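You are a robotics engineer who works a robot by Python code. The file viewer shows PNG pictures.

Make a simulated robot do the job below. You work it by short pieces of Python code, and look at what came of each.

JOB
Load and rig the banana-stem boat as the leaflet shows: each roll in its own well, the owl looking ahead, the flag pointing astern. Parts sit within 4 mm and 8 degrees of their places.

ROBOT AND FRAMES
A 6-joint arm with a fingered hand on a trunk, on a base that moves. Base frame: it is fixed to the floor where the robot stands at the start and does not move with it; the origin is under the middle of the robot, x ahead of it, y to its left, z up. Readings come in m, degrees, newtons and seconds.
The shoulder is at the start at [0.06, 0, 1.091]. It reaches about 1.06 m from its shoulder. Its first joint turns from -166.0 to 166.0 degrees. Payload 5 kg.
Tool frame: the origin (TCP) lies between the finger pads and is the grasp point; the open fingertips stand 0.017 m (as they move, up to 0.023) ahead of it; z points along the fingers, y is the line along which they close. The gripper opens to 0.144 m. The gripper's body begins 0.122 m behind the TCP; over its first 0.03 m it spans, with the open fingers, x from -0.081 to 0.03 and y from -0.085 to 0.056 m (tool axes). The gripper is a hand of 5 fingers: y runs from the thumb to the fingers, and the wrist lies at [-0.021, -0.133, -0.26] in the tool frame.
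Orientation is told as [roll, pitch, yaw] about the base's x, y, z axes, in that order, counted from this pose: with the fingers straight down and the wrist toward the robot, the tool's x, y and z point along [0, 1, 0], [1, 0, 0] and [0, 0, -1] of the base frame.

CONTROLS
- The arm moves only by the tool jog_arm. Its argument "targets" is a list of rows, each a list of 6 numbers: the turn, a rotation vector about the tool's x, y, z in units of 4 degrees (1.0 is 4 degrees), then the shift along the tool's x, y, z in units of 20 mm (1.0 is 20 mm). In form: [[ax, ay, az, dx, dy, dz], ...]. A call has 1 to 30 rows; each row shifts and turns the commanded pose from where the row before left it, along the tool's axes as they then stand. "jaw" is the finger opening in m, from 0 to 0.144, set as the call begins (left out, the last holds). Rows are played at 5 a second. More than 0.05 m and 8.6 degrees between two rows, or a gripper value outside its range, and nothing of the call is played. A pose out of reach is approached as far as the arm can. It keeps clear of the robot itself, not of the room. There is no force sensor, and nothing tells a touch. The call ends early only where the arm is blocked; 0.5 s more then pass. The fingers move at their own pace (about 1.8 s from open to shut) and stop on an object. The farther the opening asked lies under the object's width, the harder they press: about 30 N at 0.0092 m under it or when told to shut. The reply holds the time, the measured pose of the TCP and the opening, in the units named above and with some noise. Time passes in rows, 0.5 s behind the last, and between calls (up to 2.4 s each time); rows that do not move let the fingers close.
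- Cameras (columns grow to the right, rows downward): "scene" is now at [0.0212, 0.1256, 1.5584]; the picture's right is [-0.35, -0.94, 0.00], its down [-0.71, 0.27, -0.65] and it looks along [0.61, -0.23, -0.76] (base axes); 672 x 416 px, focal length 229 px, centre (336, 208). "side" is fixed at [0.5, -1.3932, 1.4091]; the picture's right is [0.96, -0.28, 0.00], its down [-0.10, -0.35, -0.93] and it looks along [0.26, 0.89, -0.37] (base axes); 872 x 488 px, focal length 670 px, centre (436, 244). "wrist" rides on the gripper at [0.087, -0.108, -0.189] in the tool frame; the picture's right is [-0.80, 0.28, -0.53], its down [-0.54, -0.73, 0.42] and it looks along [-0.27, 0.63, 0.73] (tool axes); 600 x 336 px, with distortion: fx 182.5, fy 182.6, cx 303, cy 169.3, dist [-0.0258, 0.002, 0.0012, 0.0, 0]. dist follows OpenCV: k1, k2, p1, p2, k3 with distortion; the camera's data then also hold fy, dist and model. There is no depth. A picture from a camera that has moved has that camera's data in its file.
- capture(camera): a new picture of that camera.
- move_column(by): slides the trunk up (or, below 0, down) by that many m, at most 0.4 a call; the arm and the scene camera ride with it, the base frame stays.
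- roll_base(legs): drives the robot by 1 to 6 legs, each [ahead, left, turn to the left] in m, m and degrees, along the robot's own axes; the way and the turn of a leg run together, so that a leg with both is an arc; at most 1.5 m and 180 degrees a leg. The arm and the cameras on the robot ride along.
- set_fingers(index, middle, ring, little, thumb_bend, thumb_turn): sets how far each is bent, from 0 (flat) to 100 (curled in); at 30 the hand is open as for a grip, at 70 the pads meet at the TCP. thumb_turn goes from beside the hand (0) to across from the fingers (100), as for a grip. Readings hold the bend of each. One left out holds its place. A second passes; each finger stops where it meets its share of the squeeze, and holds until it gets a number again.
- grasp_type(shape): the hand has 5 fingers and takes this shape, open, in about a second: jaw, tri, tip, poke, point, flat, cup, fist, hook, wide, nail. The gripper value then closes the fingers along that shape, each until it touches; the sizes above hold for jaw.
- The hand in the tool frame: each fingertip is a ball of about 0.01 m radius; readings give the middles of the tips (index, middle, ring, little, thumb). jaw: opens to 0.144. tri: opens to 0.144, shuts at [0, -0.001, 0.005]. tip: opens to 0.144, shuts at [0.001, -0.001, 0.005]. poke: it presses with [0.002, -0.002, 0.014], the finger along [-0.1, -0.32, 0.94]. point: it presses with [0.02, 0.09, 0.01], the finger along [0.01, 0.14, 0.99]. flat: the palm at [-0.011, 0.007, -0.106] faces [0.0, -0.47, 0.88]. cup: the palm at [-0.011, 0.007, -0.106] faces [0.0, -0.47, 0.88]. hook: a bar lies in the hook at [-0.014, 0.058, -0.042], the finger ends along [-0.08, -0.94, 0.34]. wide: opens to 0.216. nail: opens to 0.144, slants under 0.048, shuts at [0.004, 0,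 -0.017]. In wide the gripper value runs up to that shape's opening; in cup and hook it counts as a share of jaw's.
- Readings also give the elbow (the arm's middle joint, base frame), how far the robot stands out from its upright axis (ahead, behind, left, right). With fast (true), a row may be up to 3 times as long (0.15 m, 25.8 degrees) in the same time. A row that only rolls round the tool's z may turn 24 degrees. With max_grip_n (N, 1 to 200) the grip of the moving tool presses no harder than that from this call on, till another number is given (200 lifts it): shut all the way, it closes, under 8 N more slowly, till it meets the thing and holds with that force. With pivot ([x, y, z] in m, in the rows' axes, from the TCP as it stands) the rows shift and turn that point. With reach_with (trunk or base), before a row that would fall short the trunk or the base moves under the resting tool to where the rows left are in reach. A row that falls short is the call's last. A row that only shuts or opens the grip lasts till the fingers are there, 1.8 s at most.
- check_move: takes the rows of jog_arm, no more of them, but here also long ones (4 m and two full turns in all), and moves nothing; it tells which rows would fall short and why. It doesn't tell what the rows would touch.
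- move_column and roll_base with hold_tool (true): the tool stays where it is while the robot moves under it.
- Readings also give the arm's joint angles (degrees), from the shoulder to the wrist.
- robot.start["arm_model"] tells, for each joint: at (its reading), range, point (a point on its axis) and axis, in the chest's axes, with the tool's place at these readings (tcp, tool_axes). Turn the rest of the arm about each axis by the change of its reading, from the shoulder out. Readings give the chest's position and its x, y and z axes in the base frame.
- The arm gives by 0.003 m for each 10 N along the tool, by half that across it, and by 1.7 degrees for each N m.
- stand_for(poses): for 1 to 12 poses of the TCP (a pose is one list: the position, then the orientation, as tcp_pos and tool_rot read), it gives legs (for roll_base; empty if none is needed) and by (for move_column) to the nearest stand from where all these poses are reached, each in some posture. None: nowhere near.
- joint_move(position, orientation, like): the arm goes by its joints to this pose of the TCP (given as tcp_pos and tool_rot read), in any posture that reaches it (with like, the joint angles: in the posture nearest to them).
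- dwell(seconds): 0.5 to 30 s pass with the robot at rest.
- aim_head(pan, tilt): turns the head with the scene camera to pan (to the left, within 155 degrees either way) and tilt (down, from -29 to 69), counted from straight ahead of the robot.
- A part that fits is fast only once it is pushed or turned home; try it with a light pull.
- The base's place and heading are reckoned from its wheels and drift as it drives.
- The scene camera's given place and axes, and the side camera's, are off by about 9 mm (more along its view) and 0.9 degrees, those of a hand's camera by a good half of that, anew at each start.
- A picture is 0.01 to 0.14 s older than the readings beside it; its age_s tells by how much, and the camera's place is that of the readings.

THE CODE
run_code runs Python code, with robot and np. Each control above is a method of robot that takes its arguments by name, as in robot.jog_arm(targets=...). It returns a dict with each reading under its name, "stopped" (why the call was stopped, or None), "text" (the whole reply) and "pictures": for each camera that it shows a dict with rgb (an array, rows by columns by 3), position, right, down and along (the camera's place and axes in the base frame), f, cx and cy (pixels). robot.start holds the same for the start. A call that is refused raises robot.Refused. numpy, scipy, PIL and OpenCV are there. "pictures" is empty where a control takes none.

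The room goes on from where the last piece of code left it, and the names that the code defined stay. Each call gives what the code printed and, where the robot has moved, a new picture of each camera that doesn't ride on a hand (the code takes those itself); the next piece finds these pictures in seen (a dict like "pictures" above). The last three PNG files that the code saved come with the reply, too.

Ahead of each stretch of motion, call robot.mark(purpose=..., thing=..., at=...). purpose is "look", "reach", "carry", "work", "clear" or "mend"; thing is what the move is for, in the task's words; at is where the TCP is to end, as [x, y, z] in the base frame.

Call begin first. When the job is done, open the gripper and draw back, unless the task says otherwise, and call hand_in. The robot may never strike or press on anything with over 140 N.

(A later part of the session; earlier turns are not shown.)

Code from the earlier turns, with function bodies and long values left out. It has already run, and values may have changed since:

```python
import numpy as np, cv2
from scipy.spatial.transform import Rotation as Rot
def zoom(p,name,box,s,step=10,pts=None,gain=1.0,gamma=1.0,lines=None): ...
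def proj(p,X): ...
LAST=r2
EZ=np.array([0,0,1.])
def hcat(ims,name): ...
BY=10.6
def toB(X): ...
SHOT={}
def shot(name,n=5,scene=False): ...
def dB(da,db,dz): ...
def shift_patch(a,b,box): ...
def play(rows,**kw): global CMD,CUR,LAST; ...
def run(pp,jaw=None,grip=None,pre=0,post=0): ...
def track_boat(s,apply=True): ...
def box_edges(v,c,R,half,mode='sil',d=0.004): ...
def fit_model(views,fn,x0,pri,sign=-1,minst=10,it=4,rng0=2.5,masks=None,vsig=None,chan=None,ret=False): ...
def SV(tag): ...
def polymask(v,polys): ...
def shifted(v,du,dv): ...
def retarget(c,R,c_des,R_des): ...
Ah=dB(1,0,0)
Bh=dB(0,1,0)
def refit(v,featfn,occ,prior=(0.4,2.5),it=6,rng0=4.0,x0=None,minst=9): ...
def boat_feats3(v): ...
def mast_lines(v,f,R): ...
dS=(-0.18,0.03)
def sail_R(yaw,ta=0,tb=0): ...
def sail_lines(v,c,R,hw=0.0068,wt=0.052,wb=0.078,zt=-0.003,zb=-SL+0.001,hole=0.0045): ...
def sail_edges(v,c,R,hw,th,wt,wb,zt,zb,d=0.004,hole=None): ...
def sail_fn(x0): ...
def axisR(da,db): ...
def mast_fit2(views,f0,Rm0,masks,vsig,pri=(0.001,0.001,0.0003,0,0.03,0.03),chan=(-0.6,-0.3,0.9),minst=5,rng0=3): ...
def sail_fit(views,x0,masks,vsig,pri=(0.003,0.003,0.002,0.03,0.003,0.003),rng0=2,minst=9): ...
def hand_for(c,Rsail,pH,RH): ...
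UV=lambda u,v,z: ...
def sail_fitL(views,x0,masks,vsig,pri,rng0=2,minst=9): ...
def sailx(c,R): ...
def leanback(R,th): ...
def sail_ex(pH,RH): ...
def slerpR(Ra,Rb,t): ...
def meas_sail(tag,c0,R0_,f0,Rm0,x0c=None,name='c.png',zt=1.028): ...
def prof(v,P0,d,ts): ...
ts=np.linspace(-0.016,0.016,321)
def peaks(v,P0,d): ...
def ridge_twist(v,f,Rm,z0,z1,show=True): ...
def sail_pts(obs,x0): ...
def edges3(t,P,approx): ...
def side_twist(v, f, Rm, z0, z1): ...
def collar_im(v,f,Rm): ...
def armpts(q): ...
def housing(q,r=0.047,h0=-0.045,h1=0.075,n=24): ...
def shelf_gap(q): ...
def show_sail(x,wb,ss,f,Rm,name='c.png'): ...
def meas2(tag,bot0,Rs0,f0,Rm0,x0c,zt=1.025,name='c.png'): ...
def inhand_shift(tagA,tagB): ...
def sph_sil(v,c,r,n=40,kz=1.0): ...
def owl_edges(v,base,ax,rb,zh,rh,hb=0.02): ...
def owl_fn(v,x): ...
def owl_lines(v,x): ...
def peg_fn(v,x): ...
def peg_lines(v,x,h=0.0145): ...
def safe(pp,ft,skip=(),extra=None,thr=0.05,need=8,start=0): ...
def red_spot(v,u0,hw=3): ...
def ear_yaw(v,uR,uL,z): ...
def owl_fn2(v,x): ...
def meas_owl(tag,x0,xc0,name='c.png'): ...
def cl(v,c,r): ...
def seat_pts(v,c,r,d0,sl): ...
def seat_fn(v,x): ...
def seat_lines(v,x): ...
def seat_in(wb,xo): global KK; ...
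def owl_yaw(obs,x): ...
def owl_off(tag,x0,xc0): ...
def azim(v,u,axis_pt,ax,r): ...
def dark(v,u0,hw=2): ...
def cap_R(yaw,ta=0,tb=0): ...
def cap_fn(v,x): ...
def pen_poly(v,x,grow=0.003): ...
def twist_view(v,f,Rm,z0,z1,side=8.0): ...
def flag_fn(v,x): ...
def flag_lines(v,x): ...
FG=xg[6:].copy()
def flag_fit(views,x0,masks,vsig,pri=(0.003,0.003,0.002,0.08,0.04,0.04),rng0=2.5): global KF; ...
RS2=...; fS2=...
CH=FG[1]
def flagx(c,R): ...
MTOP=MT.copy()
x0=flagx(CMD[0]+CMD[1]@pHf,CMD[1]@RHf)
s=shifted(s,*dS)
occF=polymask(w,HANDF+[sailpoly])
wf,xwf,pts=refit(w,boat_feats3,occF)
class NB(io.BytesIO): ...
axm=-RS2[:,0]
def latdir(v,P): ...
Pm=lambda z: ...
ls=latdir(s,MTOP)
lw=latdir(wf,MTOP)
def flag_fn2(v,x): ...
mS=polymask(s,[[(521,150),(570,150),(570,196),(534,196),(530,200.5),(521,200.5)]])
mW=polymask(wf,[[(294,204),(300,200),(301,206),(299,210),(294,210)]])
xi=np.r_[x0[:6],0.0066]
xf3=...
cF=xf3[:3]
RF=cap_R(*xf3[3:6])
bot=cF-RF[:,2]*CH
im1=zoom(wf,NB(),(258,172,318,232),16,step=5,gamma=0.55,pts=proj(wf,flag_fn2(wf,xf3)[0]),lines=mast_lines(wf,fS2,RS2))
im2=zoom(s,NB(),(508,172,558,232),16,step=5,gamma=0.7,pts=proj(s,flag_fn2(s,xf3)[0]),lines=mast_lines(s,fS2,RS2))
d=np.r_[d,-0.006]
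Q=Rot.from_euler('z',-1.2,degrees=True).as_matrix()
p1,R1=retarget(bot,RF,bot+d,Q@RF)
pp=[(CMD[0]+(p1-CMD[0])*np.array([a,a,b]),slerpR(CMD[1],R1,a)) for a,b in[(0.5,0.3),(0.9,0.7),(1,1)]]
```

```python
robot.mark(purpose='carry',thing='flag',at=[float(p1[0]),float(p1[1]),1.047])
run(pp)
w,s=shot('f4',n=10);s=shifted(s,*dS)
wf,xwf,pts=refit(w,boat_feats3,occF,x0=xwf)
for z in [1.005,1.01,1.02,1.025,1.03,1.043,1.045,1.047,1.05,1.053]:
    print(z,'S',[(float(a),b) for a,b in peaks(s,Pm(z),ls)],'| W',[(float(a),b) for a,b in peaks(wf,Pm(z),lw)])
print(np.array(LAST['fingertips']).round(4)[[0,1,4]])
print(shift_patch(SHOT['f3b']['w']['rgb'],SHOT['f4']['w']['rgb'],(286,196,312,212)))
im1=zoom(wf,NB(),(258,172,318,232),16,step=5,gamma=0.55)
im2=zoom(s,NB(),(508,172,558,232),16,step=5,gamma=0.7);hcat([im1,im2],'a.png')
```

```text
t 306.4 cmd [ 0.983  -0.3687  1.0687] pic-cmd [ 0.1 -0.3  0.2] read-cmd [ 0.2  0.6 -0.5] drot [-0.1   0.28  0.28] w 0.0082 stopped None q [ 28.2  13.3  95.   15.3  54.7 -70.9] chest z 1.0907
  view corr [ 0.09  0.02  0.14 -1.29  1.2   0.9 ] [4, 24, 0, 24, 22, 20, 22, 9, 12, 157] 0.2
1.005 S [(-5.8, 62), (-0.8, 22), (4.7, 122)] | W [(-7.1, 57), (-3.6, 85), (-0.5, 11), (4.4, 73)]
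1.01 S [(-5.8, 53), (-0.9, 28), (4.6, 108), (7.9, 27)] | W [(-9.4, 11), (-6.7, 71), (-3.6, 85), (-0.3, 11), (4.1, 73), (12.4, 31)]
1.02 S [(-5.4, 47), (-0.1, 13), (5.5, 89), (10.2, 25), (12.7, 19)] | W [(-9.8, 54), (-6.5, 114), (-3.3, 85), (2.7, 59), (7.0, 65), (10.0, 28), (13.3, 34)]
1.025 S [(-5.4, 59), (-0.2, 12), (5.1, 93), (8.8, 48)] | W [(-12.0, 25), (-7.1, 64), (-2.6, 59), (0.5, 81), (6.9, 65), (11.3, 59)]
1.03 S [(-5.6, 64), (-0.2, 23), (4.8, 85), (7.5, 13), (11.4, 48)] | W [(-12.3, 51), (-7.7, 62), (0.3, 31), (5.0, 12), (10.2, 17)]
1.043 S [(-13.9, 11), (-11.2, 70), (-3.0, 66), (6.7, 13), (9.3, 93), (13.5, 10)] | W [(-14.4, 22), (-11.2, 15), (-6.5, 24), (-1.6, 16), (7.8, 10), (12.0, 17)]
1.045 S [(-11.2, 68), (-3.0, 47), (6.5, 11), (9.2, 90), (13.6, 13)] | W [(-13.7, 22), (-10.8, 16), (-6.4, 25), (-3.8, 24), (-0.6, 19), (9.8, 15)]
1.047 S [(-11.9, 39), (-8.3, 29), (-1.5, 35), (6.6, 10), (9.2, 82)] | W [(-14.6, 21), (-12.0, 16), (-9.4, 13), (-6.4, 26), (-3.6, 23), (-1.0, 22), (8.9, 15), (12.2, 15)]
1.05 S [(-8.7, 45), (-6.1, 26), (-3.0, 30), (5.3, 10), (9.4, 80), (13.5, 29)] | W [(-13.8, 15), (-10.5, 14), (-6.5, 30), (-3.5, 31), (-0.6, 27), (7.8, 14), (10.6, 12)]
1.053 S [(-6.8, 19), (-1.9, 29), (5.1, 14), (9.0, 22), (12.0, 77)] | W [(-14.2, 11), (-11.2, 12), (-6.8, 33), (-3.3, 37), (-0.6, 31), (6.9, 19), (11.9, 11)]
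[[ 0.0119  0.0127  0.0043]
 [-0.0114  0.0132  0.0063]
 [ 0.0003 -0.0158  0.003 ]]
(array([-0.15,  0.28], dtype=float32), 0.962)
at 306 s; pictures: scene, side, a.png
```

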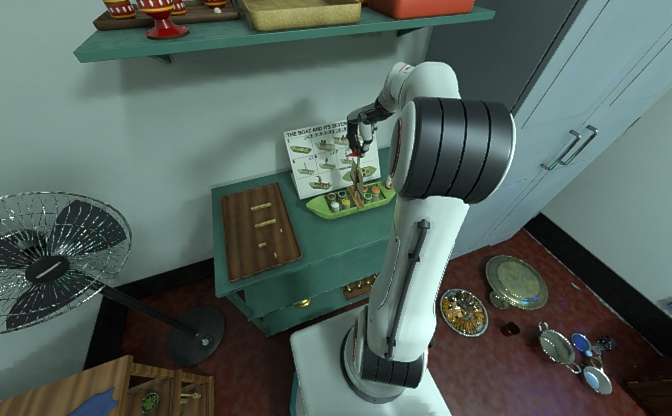

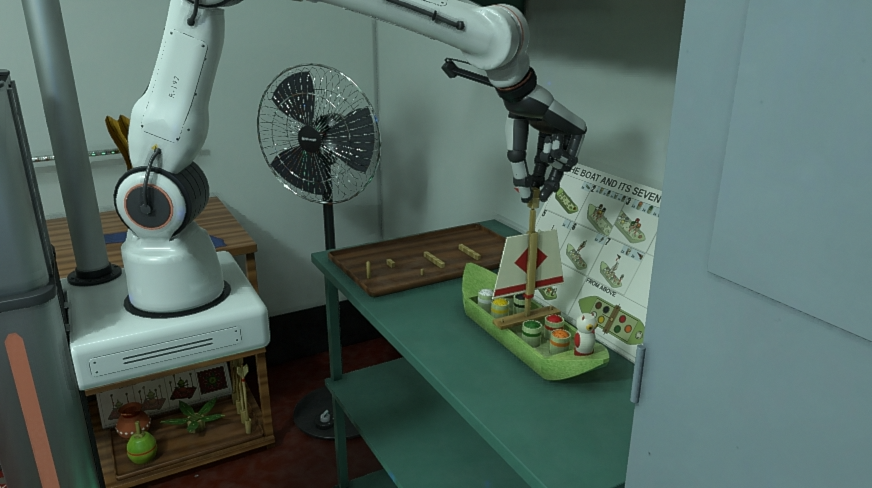

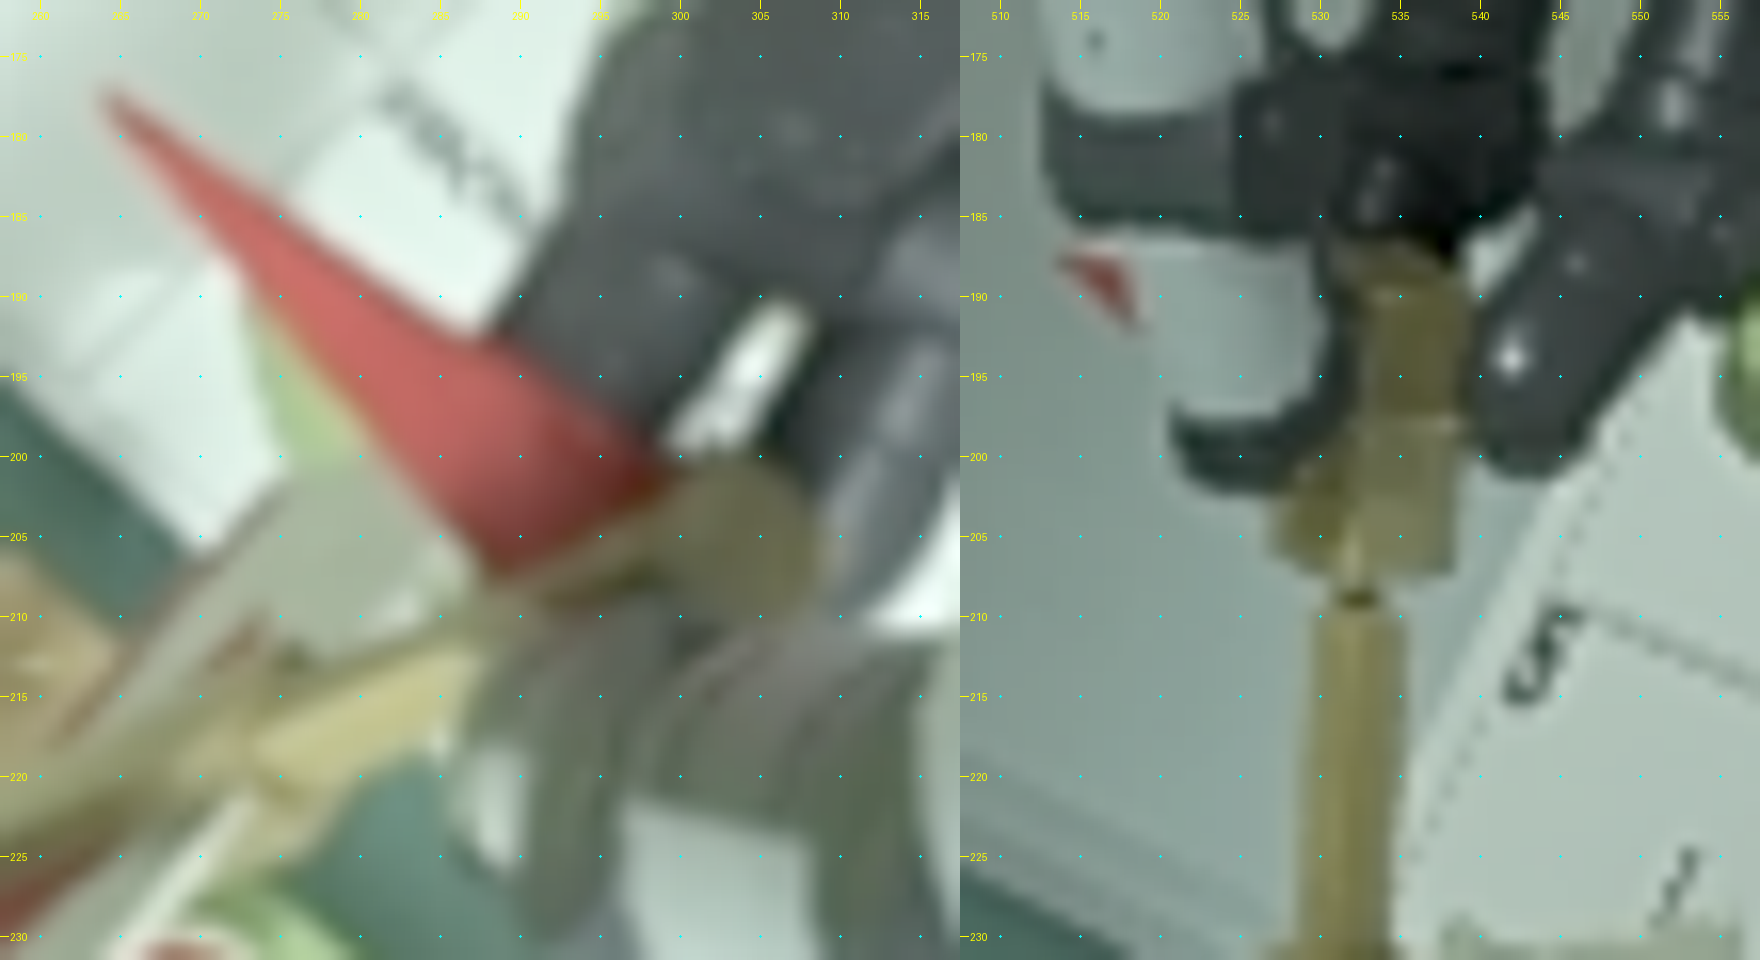

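```python
d=np.r_[np.linalg.solve(np.array([ls[:2],lw[:2]]),np.array([0.0005,-0.0001])),0]
p0,Rh=CMD
pp=[(p0+d*a-EZ*z,Rh) for a,z in[(0.8,0.001),(1,0.003),(1,0.005),(1,0.007),(1,0.009)]]
run(pp)
def chk(tag,prev,zs):
    global w,s,wf,xwf
    w,s=shot(tag,n=10);s=shifted(s,*dS)
    wf,xwf,pts=refit(w,boat_feats3,occF,x0=xwf)
    for z in zs:
        print(z,'S',[(float(a),b) for a,b in peaks(s,Pm(z),ls)],'| W',[(float(a),b) for a,b in peaks(wf,Pm(z),lw)])
    print(np.array(LAST['fingertips']).round(4)[[0,1,4]].tolist())
    print('cap',shift_patch(SHOT[prev]['w']['rgb'],SHOT[tag]['w']['rgb'],(292,196,312,212)),'pennant',shift_patch(SHOT[prev]['w']['rgb'],SHOT[tag]['w']['rgb'],(261,175,272,184)))
    im1=zoom(wf,NB(),(258,172,318,232),16,step=5,gamma=0.55)
    im2=zoom(s,NB(),(508,180,558,240),16,step=5,gamma=0.7);hcat([im1,im2],'a.png')
chk('f5','f4',[1.005,1.01,1.02,1.025,1.034,1.036,1.038,1.041])
```

```text
t 307.8 cmd [ 0.9835 -0.3688  1.0597] pic-cmd [-0.1  0.2  0.7] read-cmd [ 0.4  0.9 -0.8] drot [-0.08  0.19  0.16] w 0.0082 stopped None q [ 28.1  13.8  95.7  16.1  53.4 -71.3] chest z 1.0907
  view corr [ 0.1   0.02  0.12 -1.41  1.52  1.54] [5, 24, 1, 24, 22, 20, 22, 6, 13, 161] 0.24
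1.005 S [(-5.8, 55), (-0.8, 24), (5.9, 95)] | W [(-6.3, 50), (-2.5, 91), (4.4, 75), (8.5, 35), (12.0, 44), (14.5, 27)]
1.01 S [(-5.8, 52), (-0.9, 15), (5.7, 130), (9.8, 22)] | W [(-6.1, 56), (-3.0, 94), (3.4, 51), (8.3, 47), (11.3, 33)]
1.02 S [(-5.1, 70), (0.2, 17), (5.6, 114), (10.2, 25), (12.7, 18)] | W [(-13.9, 16), (-10.8, 32), (-7.3, 69), (-3.5, 37), (-0.3, 58), (5.8, 26), (9.9, 45)]
1.025 S [(-5.3, 78), (0.1, 16), (5.1, 95), (8.7, 60)] | W [(-14.1, 20), (-11.2, 52), (-7.9, 43), (-0.6, 22), (2.2, 14), (14.0, 18)]
1.034 S [(-9.3, 66), (-2.4, 32), (7.3, 10), (10.1, 80)] | W [(-14.7, 19), (-10.2, 13), (-7.1, 20), (-4.5, 15), (7.9, 11), (11.7, 21), (14.9, 72)]
1.036 S [(-9.5, 80), (-2.3, 36), (7.2, 10), (9.8, 71), (13.0, 58)] | W [(-14.3, 20), (-9.9, 14), (-6.9, 23), (-4.3, 19), (-1.2, 16), (10.0, 17)]
1.038 S [(-13.6, 17), (-10.1, 53), (-2.4, 41), (7.3, 10), (10.5, 69), (14.7, 51)] | W [(-13.7, 18), (-9.7, 14), (-6.7, 25), (-4.1, 21), (-0.9, 18), (9.2, 16), (12.7, 16)]
1.041 S [(-8.1, 30), (-5.6, 22), (-1.7, 41), (7.4, 11), (10.9, 118), (14.8, 32)] | W [(-12.7, 14), (-9.7, 16), (-6.9, 29), (-4.0, 26), (-1.1, 25), (7.6, 15), (10.5, 15)]
[[0.0119, 0.0127, 0.0043], [-0.0114, 0.0132, 0.0063], [0.0003, -0.0158, 0.003]]
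cap (array([-0.25,  0.1 ], dtype=float32), 0.977) pennant (array([-0.01,  0.02], dtype=float32), 0.998)
at 308 s; pictures: scene, side, a.png
```

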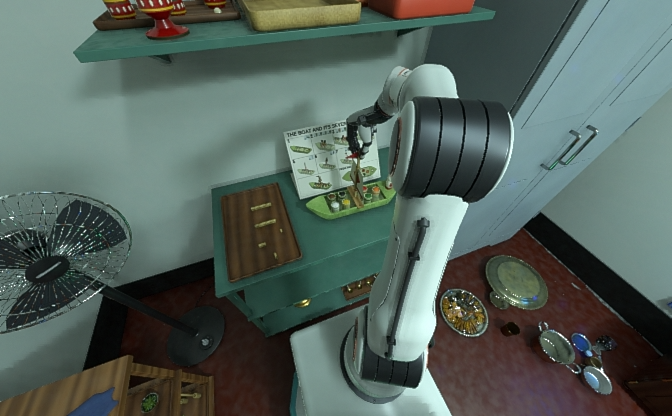

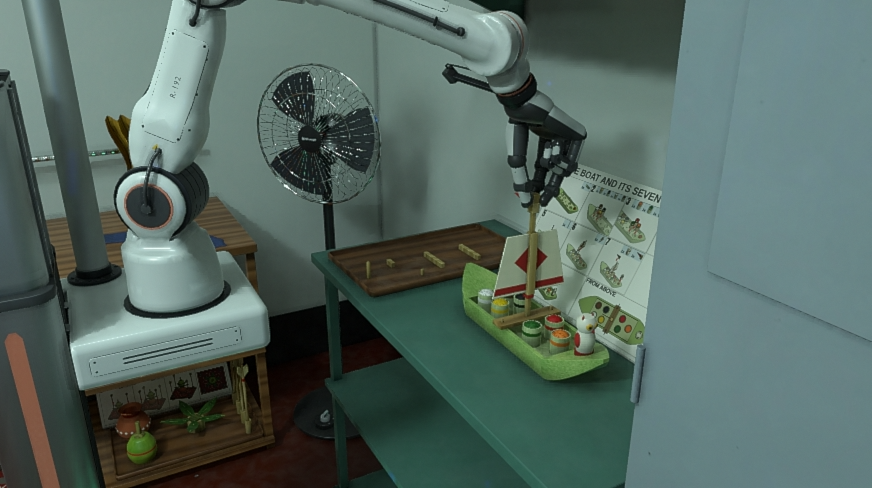

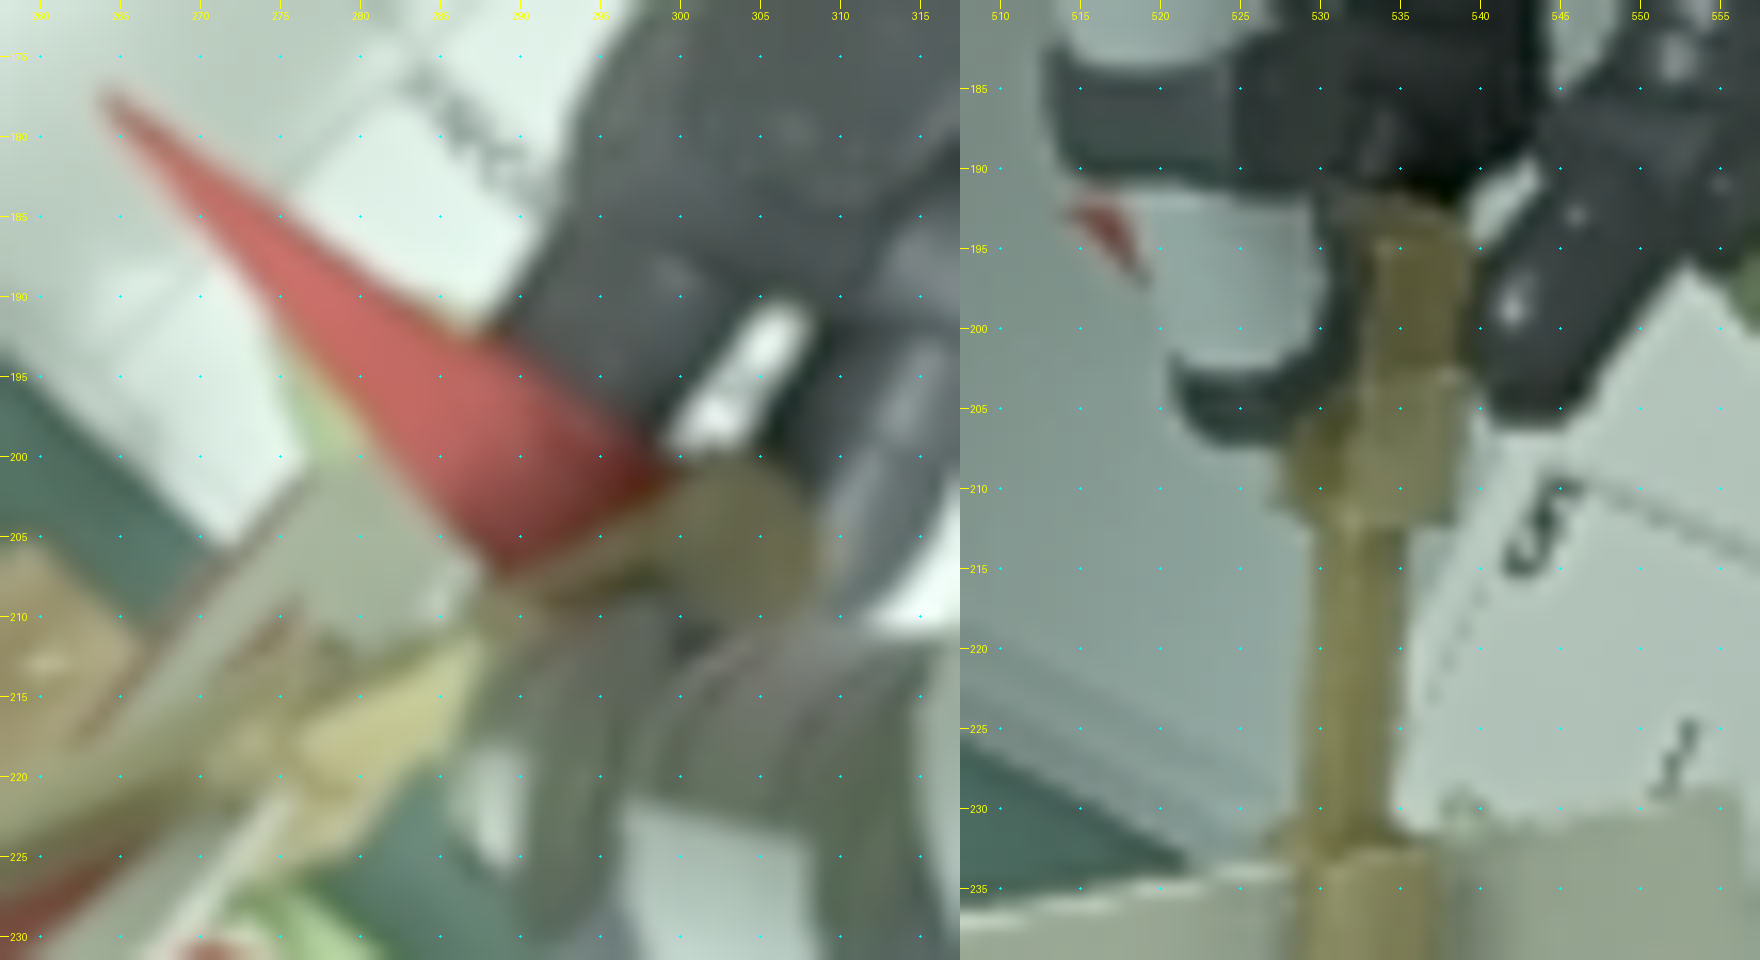

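```python
p0,Rh=CMD
d=-0.0013*Ah-0.0012*Bh
pp=[(p0+d*a-EZ*z,Rh) for a,z in[(0.0,0.002),(0.3,0.004),(0.7,0.006),(1,0.008)]]
robot.mark(purpose='work',thing='flag',at=[float(pp[-1][0][0]),float(pp[-1][0][1]),1.047])
run(pp)
chk('f6','f5',[1.0,1.005,1.01,1.015,1.026,1.028,1.030,1.033])
```

```text
t 309.1 cmd [ 0.9821 -0.3677  1.0517] pic-cmd [-0.1 -0.2  0.3] read-cmd [ 0.8 -0.6 -0.3] drot [-0.1   0.22  0.3 ] w 0.0082 stopped None q [ 28.1  13.8  96.8  17.1  52.2 -71.7] chest z 1.0907
  view corr [ 0.06  0.04  0.26 -0.97  0.62  0.01] [2, 24, 3, 24, 22, 20, 22, 9, 15, 149] 0.2
1.0 S [(-9.7, 15), (-5.9, 60), (-2.1, 11), (4.7, 141), (7.3, 16), (10.9, 31), (13.8, 41)] | W [(-6.8, 43), (-3.0, 59), (1.3, 61), (5.9, 74), (9.6, 13), (14.5, 77)]
1.005 S [(-5.9, 69), (-0.8, 14), (4.4, 155), (7.0, 15)] | W [(-6.8, 41), (-4.1, 34), (-0.4, 49), (5.9, 72), (10.5, 61), (13.1, 24)]
1.01 S [(-6.4, 70), (-0.8, 24), (4.3, 168), (6.9, 51), (9.7, 28)] | W [(-14.4, 13), (-9.3, 12), (-6.5, 75), (-1.1, 23), (9.4, 24)]
1.015 S [(-9.0, 11), (-6.5, 91), (-1.2, 23), (4.1, 128), (8.8, 44)] | W [(-14.2, 11), (-11.7, 22), (-9.1, 12), (-5.0, 19), (12.6, 14)]
1.026 S [(-14.8, 20), (-12.2, 124), (-8.4, 12), (-3.8, 58), (6.0, 18), (8.7, 134)] | W [(-13.4, 12), (-7.5, 19), (-2.7, 17), (8.9, 20), (12.2, 15)]
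1.028 S [(-12.2, 114), (-3.9, 81), (6.0, 16), (8.6, 113)] | W [(-12.6, 12), (-7.9, 17), (-2.4, 12), (8.1, 18), (11.4, 13)]
1.03 S [(-12.3, 63), (-9.5, 17), (-4.0, 98), (5.9, 16), (8.4, 104), (11.8, 41)] | W [(-14.5, 11), (-12.0, 11), (-7.6, 19), (-2.9, 10), (7.4, 14), (9.9, 11)]
1.033 S [(-11.2, 36), (-8.7, 27), (-4.0, 75), (0.9, 19), (8.1, 118), (11.7, 47), (14.5, 13)] | W [(-7.8, 18), (-2.5, 10), (6.3, 17), (9.0, 13), (11.7, 11)]
[[0.0119, 0.0127, 0.0043], [-0.0118, 0.0135, 0.0049], [0.0009, -0.0171, 0.0035]]
cap (array([ 0.13, -0.15], dtype=float32), 0.973) pennant (array([ 0.54, -0.17], dtype=float32), 0.986)
at 309 s; pictures: scene, side, a.png
```

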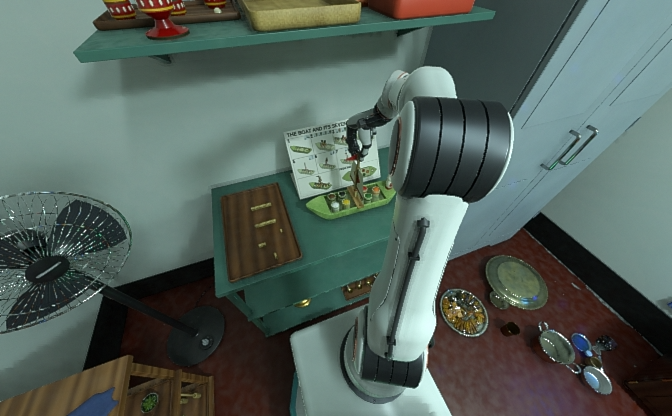

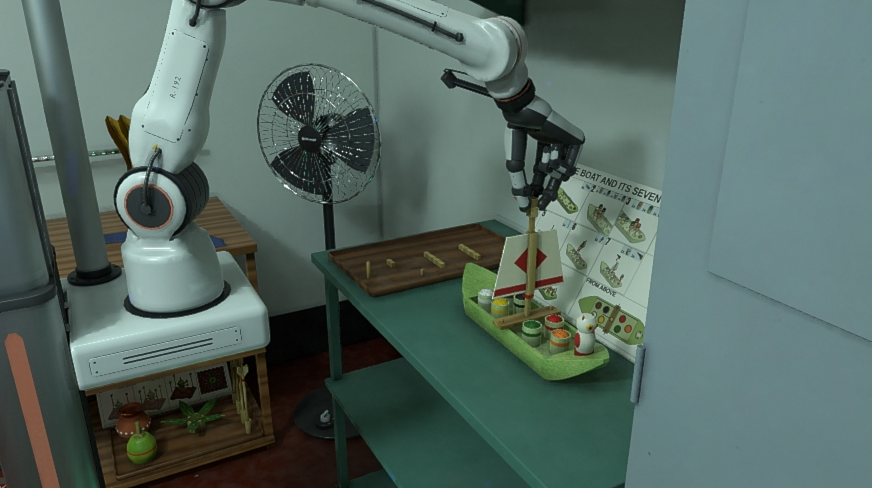

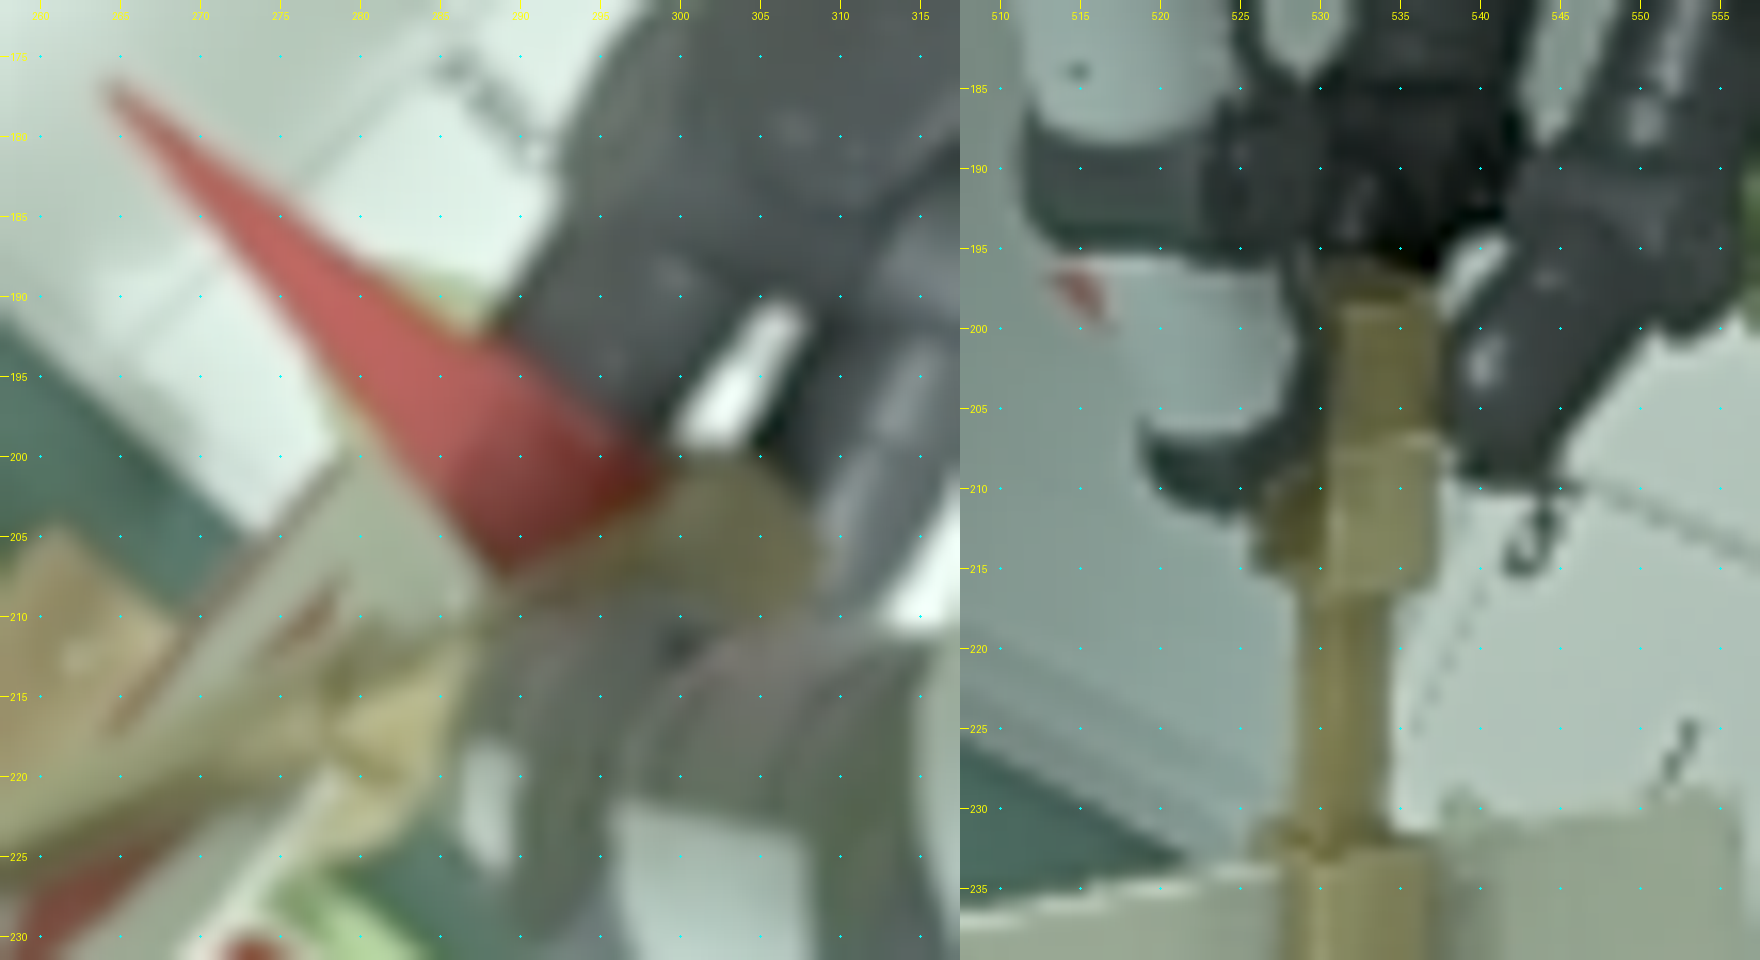

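```python
def capz(tag):
    s_=shifted(SV(tag),*dS);out=[]
    global ts
    zz=np.arange(1.005,1.07,0.0001)
    c=Pm(1.03)-0.0013*Ah-0.0012*Bh
    for off in(-0.0085,0.0075,0.003):
        P=np.c_[np.tile((c+ls*off)[:2],(len(zz),1)),zz];u=proj(s_,P).astype(np.float32)
        pr=cv2.remap(s_['rgb'].astype(np.float32),u[None,:,0],u[None,:,1],cv2.INTER_CUBIC)[0]
        g=np.linalg.norm(pr[20:]-pr[:-20],axis=1);from scipy.signal import find_peaks
        i,_=find_peaks(g,height=12,distance=25);out.append([(round(float(zz[10+k])*1000,1),int(g[k])) for k in i])
    return out
for k in['f5','f6']:print(k,capz(k))
p0,Rh=CMD
run([(p0-EZ*z,Rh) for z in(0.001,0.002,0.003)])
chk('f7','f6',[1.0,1.005,1.01,1.024,1.026,1.028])
print('f7',capz('f7'))
print('hand',shift_patch(SHOT['f6']['s']['rgb'],SHOT['f7']['s']['rgb'],(508,165,550,195)))
```

```text
f5 [[(1031.0, 45), (1033.6, 23), (1038.1, 99), (1043.4, 14), (1047.6, 106), (1060.2, 13), (1066.2, 83)], [(1009.8, 19), (1015.3, 12), (1018.5, 36), (1025.4, 12), (1029.8, 51), (1047.9, 33), (1066.6, 73)], [(1025.6, 12), (1029.7, 43), (1038.9, 15), (1046.2, 24), (1062.7, 41), (1068.0, 51)]]
f6 [[(1023.7, 118), (1029.5, 16), (1034.8, 38), (1041.9, 90), (1053.7, 36), (1058.6, 31)], [(1008.8, 13), (1011.5, 16), (1015.7, 17), (1018.5, 24), (1022.5, 84), (1041.1, 87), (1054.9, 21), (1057.6, 79)], [(1022.1, 49), (1039.8, 27), (1055.3, 57), (1059.5, 41)]]
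t 310.1 cmd [ 0.9821 -0.3677  1.0487] pic-cmd [ 0.  -1.2  0.7] read-cmd [ 0.2  0.1 -0.2] drot [-0.11  0.26  0.29] w 0.0091 stopped None q [ 28.1  14.   97.   17.3  51.9 -71.9] chest z 1.0906
  view corr [ 0.07  0.08  0.17 -1.93  0.43  1.12] [12, 24, 2, 24, 22, 20, 22, 11, 14, 151] 0.2
1.0 S [(-9.7, 15), (-5.7, 72), (-0.3, 17), (4.7, 169), (7.2, 23), (11.0, 32), (13.8, 45)] | W [(-6.8, 41), (-3.6, 64), (1.7, 66), (5.8, 87), (11.6, 33), (14.8, 75)]
1.005 S [(-5.9, 66), (-0.6, 25), (4.4, 154), (7.0, 12)] | W [(-10.3, 11), (-6.2, 40), (0.2, 37), (6.7, 57), (10.6, 48)]
1.01 S [(-8.7, 12), (-6.0, 78), (-0.9, 25), (4.3, 149), (7.2, 32), (9.7, 26)] | W [(-13.4, 30), (-10.3, 25), (-6.7, 46), (-0.3, 18), (2.4, 16), (14.2, 12)]
1.024 S [(-14.7, 16), (-11.8, 105), (-3.6, 90), (5.8, 15), (8.7, 159), (11.4, 31)] | W [(-14.3, 17), (-11.3, 13), (-7.0, 21), (9.3, 15)]
1.026 S [(-11.8, 95), (-7.4, 12), (-3.8, 104), (6.0, 17), (8.7, 122)] | W [(-12.4, 16), (-7.2, 21), (-4.6, 10), (8.5, 14), (11.6, 12)]
1.028 S [(-12.4, 22), (-7.7, 16), (-3.9, 89), (6.1, 17), (10.0, 119)] | W [(-11.7, 14), (-7.2, 24), (-4.6, 13), (8.0, 14), (10.7, 13), (14.2, 12)]
[[0.0119, 0.0127, 0.0043], [-0.0118, 0.0135, 0.0049], [0.0009, -0.0171, 0.0035]]
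cap (array([ 0.09, -0.13], dtype=float32), 0.992) pennant (array([0.43, 0.9 ], dtype=float32), 0.978)
f7 [[(1017.3, 13), (1020.2, 91), (1027.3, 29), (1031.1, 19), (1038.4, 85), (1047.6, 12), (1051.4, 20), (1054.9, 53)], [(1008.8, 13), (1015.0, 12), (1018.9, 122), (1038.2, 28), (1051.3, 19), (1054.3, 79), (1058.2, 13)], [(1018.5, 46), (1037.2, 53), (1051.7, 50), (1057.0, 29)]]
hand (array([0.26, 1.76], dtype=float32), 0.989)
at 310 s; pictures: scene, side, a.png
```

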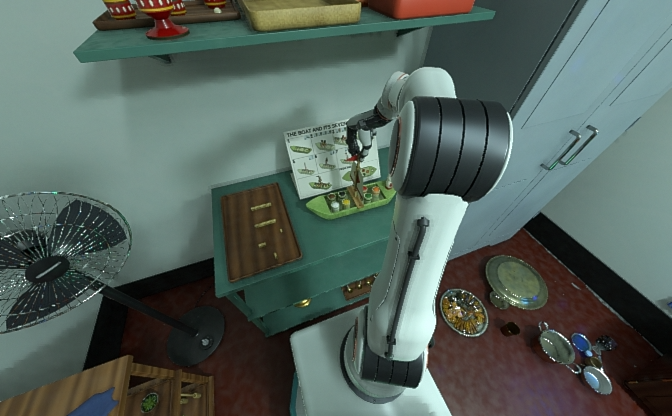

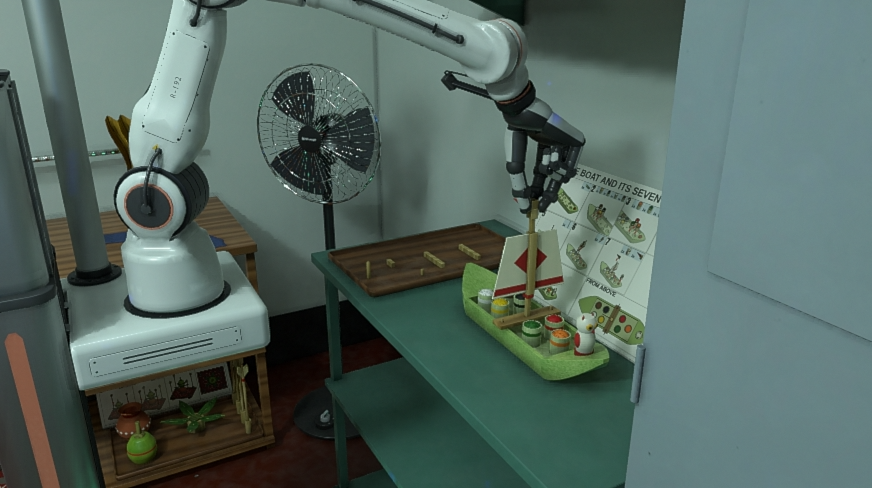

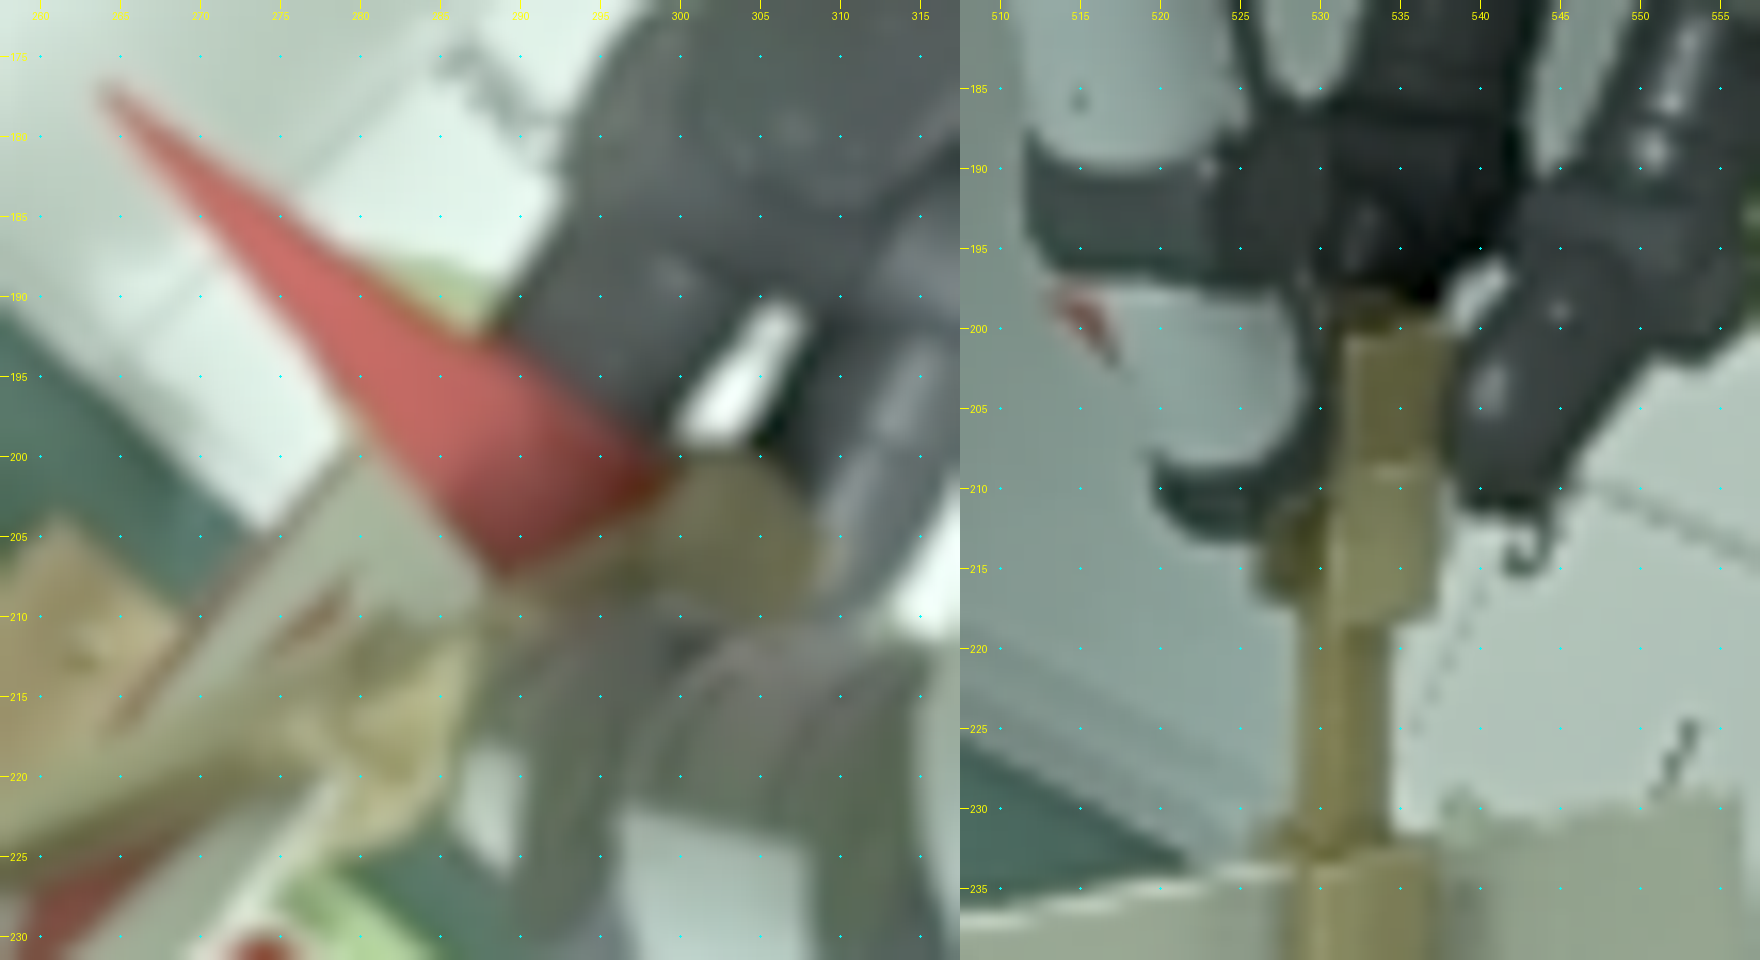

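```python
p0,Rh=CMD
run([(p0-EZ*z,Rh) for z in(0.001,0.002,0.003)])
chk('f8','f7',[1.0,1.005,1.01,1.022,1.024,1.026])
print('f8',capz('f8'))
print('hand',shift_patch(SHOT['f7']['s']['rgb'],SHOT['f8']['s']['rgb'],(508,165,550,195)))
track_boat(SHOT['f8']['s'],apply=False)
```

```text
t 311.0 cmd [ 0.9821 -0.3677  1.0457] pic-cmd [ 0.  -0.4  0.4] read-cmd [ 1.6 -0.8 -0.3] drot [-0.1   0.28  0.23] w 0.0091 stopped None q [ 28.1  14.2  97.2  17.6  51.5 -72. ] chest z 1.0906
  view corr [ 0.13 -0.02  0.2  -0.49  0.97  1.15] [5, 24, 0, 24, 18, 21, 22, 10, 14, 141] 0.19
1.0 S [(-9.7, 16), (-5.9, 64), (-0.4, 13), (4.7, 152), (7.3, 18), (11.0, 32), (13.8, 44)] | W [(-7.7, 32), (-3.4, 54), (0.5, 63), (6.0, 74), (12.1, 60), (14.7, 26)]
1.005 S [(-5.9, 75), (-0.4, 23), (4.4, 163), (7.0, 18)] | W [(-13.7, 15), (-6.6, 41), (-3.5, 12), (-0.7, 42), (6.6, 17), (9.7, 29)]
1.01 S [(-6.2, 78), (-0.9, 29), (4.3, 163), (7.2, 33), (9.7, 25)] | W [(-11.4, 28), (-3.8, 20), (-0.9, 20), (2.0, 16), (13.4, 15)]
1.022 S [(-14.6, 22), (-11.7, 101), (-3.5, 78), (6.1, 16), (8.8, 146), (11.9, 41)] | W [(-14.8, 16), (-11.2, 13), (-7.1, 23), (-2.3, 10), (9.0, 16), (12.5, 10)]
1.024 S [(-12.2, 51), (-8.9, 16), (-3.6, 97), (5.8, 14), (8.7, 139), (11.8, 17)] | W [(-14.0, 15), (-10.7, 13), (-7.2, 24), (-4.6, 15), (-1.9, 14), (8.4, 16), (11.3, 15)]
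1.026 S [(-14.0, 10), (-10.7, 15), (-7.7, 12), (-3.8, 86), (5.9, 14), (8.7, 124)] | W [(-13.2, 14), (-10.1, 13), (-7.2, 27), (-4.5, 17), (-1.8, 12), (7.8, 14), (10.4, 15), (14.1, 12)]
[[0.0119, 0.0127, 0.0043], [-0.0118, 0.0135, 0.0049], [0.0009, -0.0171, 0.0035]]
cap (array([0.04, 0.  ], dtype=float32), 0.999) pennant (array([0.73, 0.67], dtype=float32), 0.983)
f8 [[(1018.0, 97), (1023.8, 31), (1029.2, 19), (1035.8, 84), (1049.4, 21), (1053.0, 78)], [(1006.8, 12), (1014.3, 13), (1016.8, 129), (1035.5, 52), (1050.2, 61)], [(1016.4, 41), (1033.4, 39), (1049.9, 69), (1054.1, 32), (1057.8, 14)]]
hand (array([0.01, 1.55], dtype=float32), 0.994)
boat moved (mm, mm, deg) [ 0.61  2.16 -0.25] res 0.59
at 311 s; pictures: scene, side, a.png
```

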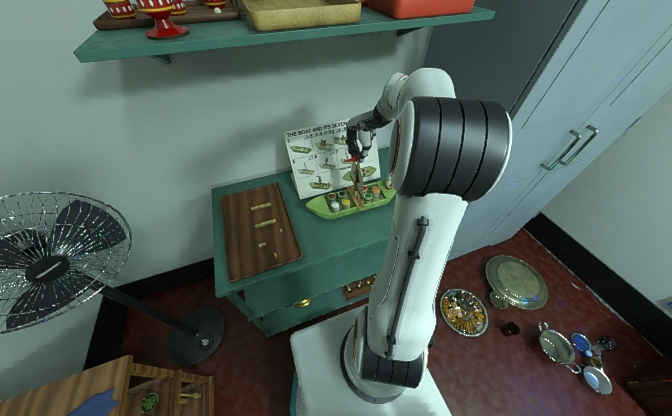

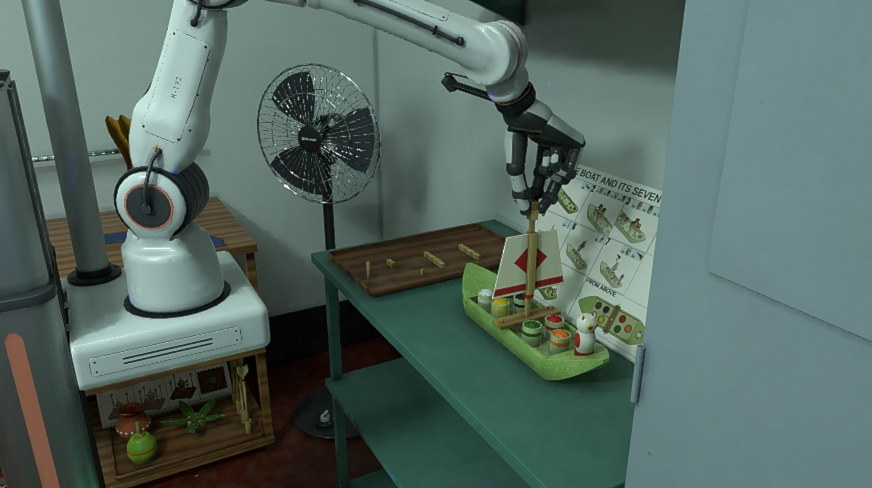

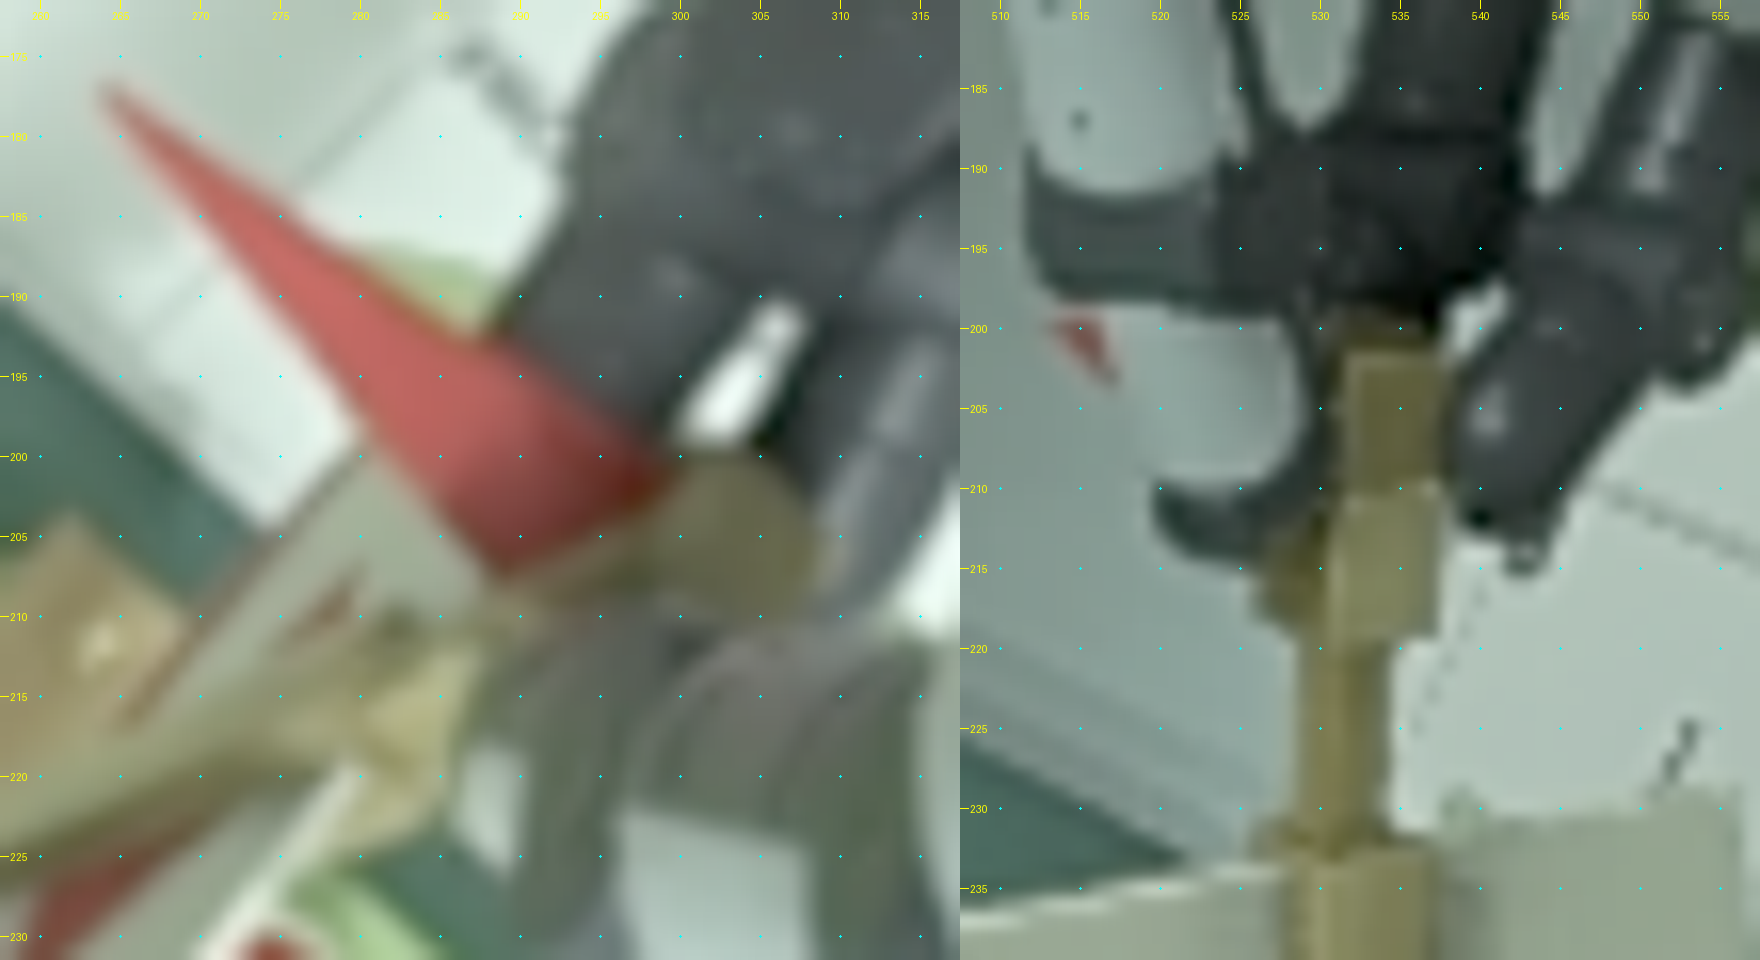

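```python
p0,Rh=CMD
run([(p0-EZ*z,Rh) for z in(0.001,0.002)])
chk('f9','f8',[1.0,1.005,1.01,1.022,1.024])
print('f9',capz('f9'))
print('hand',shift_patch(SHOT['f8']['s']['rgb'],SHOT['f9']['s']['rgb'],(508,165,550,195)))
print('cap bottom',shift_patch(SHOT['f8']['s']['rgb'],SHOT['f9']['s']['rgb'],(524,216,540,224)), 'prev',shift_patch(SHOT['f7']['s']['rgb'],SHOT['f8']['s']['rgb'],(524,215,540,224)))
```

```text
t 311.7 cmd [ 0.9821 -0.3677  1.0437] pic-cmd [0.8 0.  2. ] read-cmd [ 1.3 -0.5  1.2] drot [-0.23  0.3   0.28] w 0.0093 stopped None q [ 28.1  14.1  97.4  17.8  51.3 -72.1] chest z 1.0907
  view corr [ 0.02  0.04  0.26 -1.42  0.57  1.42] [9, 24, 1, 24, 21, 20, 22, 9, 13, 139] 0.23
1.0 S [(-9.8, 15), (-7.1, 53), (-2.1, 22), (4.7, 144), (7.2, 15), (10.9, 32), (13.8, 43)] | W [(-8.1, 41), (-4.0, 19), (-0.1, 46), (5.4, 73), (10.9, 62), (13.5, 25)]
1.005 S [(-6.4, 50), (-2.5, 25), (4.4, 124)] | W [(-12.9, 13), (-7.5, 46), (-1.2, 26), (3.4, 12), (8.6, 18)]
1.01 S [(-6.4, 62), (-2.6, 19), (4.0, 171), (6.9, 50), (9.7, 27)] | W [(-13.4, 11), (-10.7, 32), (-2.1, 25), (1.0, 16), (12.4, 15)]
1.022 S [(-14.7, 21), (-12.2, 126), (-3.5, 67), (4.8, 11), (8.7, 138), (11.6, 50), (14.3, 40)] | W [(-14.9, 15), (-12.0, 12), (-7.7, 28), (-4.8, 19), (-1.7, 14), (8.0, 17), (11.4, 11)]
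1.024 S [(-12.2, 48), (-3.5, 70), (6.1, 16), (8.7, 161), (11.4, 30)] | W [(-14.3, 14), (-11.1, 13), (-7.9, 33), (-4.7, 21), (-1.9, 13), (7.5, 18), (10.2, 18), (13.2, 14)]
[[0.0119, 0.0127, 0.0043], [-0.0118, 0.0135, 0.0049], [0.0009, -0.0171, 0.0035]]
cap (array([0.02, 0.26], dtype=float32), 0.986) pennant (array([0.87, 0.58], dtype=float32), 0.978)
f9 [[(1017.3, 85), (1023.7, 28), (1027.7, 12), (1030.3, 17), (1035.4, 84), (1039.0, 17), (1044.8, 12), (1047.4, 26), (1052.6, 43)], [(1008.8, 16), (1014.3, 20), (1016.8, 131), (1035.5, 48), (1051.0, 51), (1053.5, 31), (1056.3, 13)], [(1016.4, 32), (1033.5, 37), (1049.9, 71), (1054.1, 35)]]
hand (array([-0.42,  0.34], dtype=float32), 0.98)
cap bottom (array([-0.2 ,  0.11], dtype=float32), 0.966) prev (array([-0.04,  1.1 ], dtype=float32), 0.971)
at 312 s; pictures: scene, side, a.png
```

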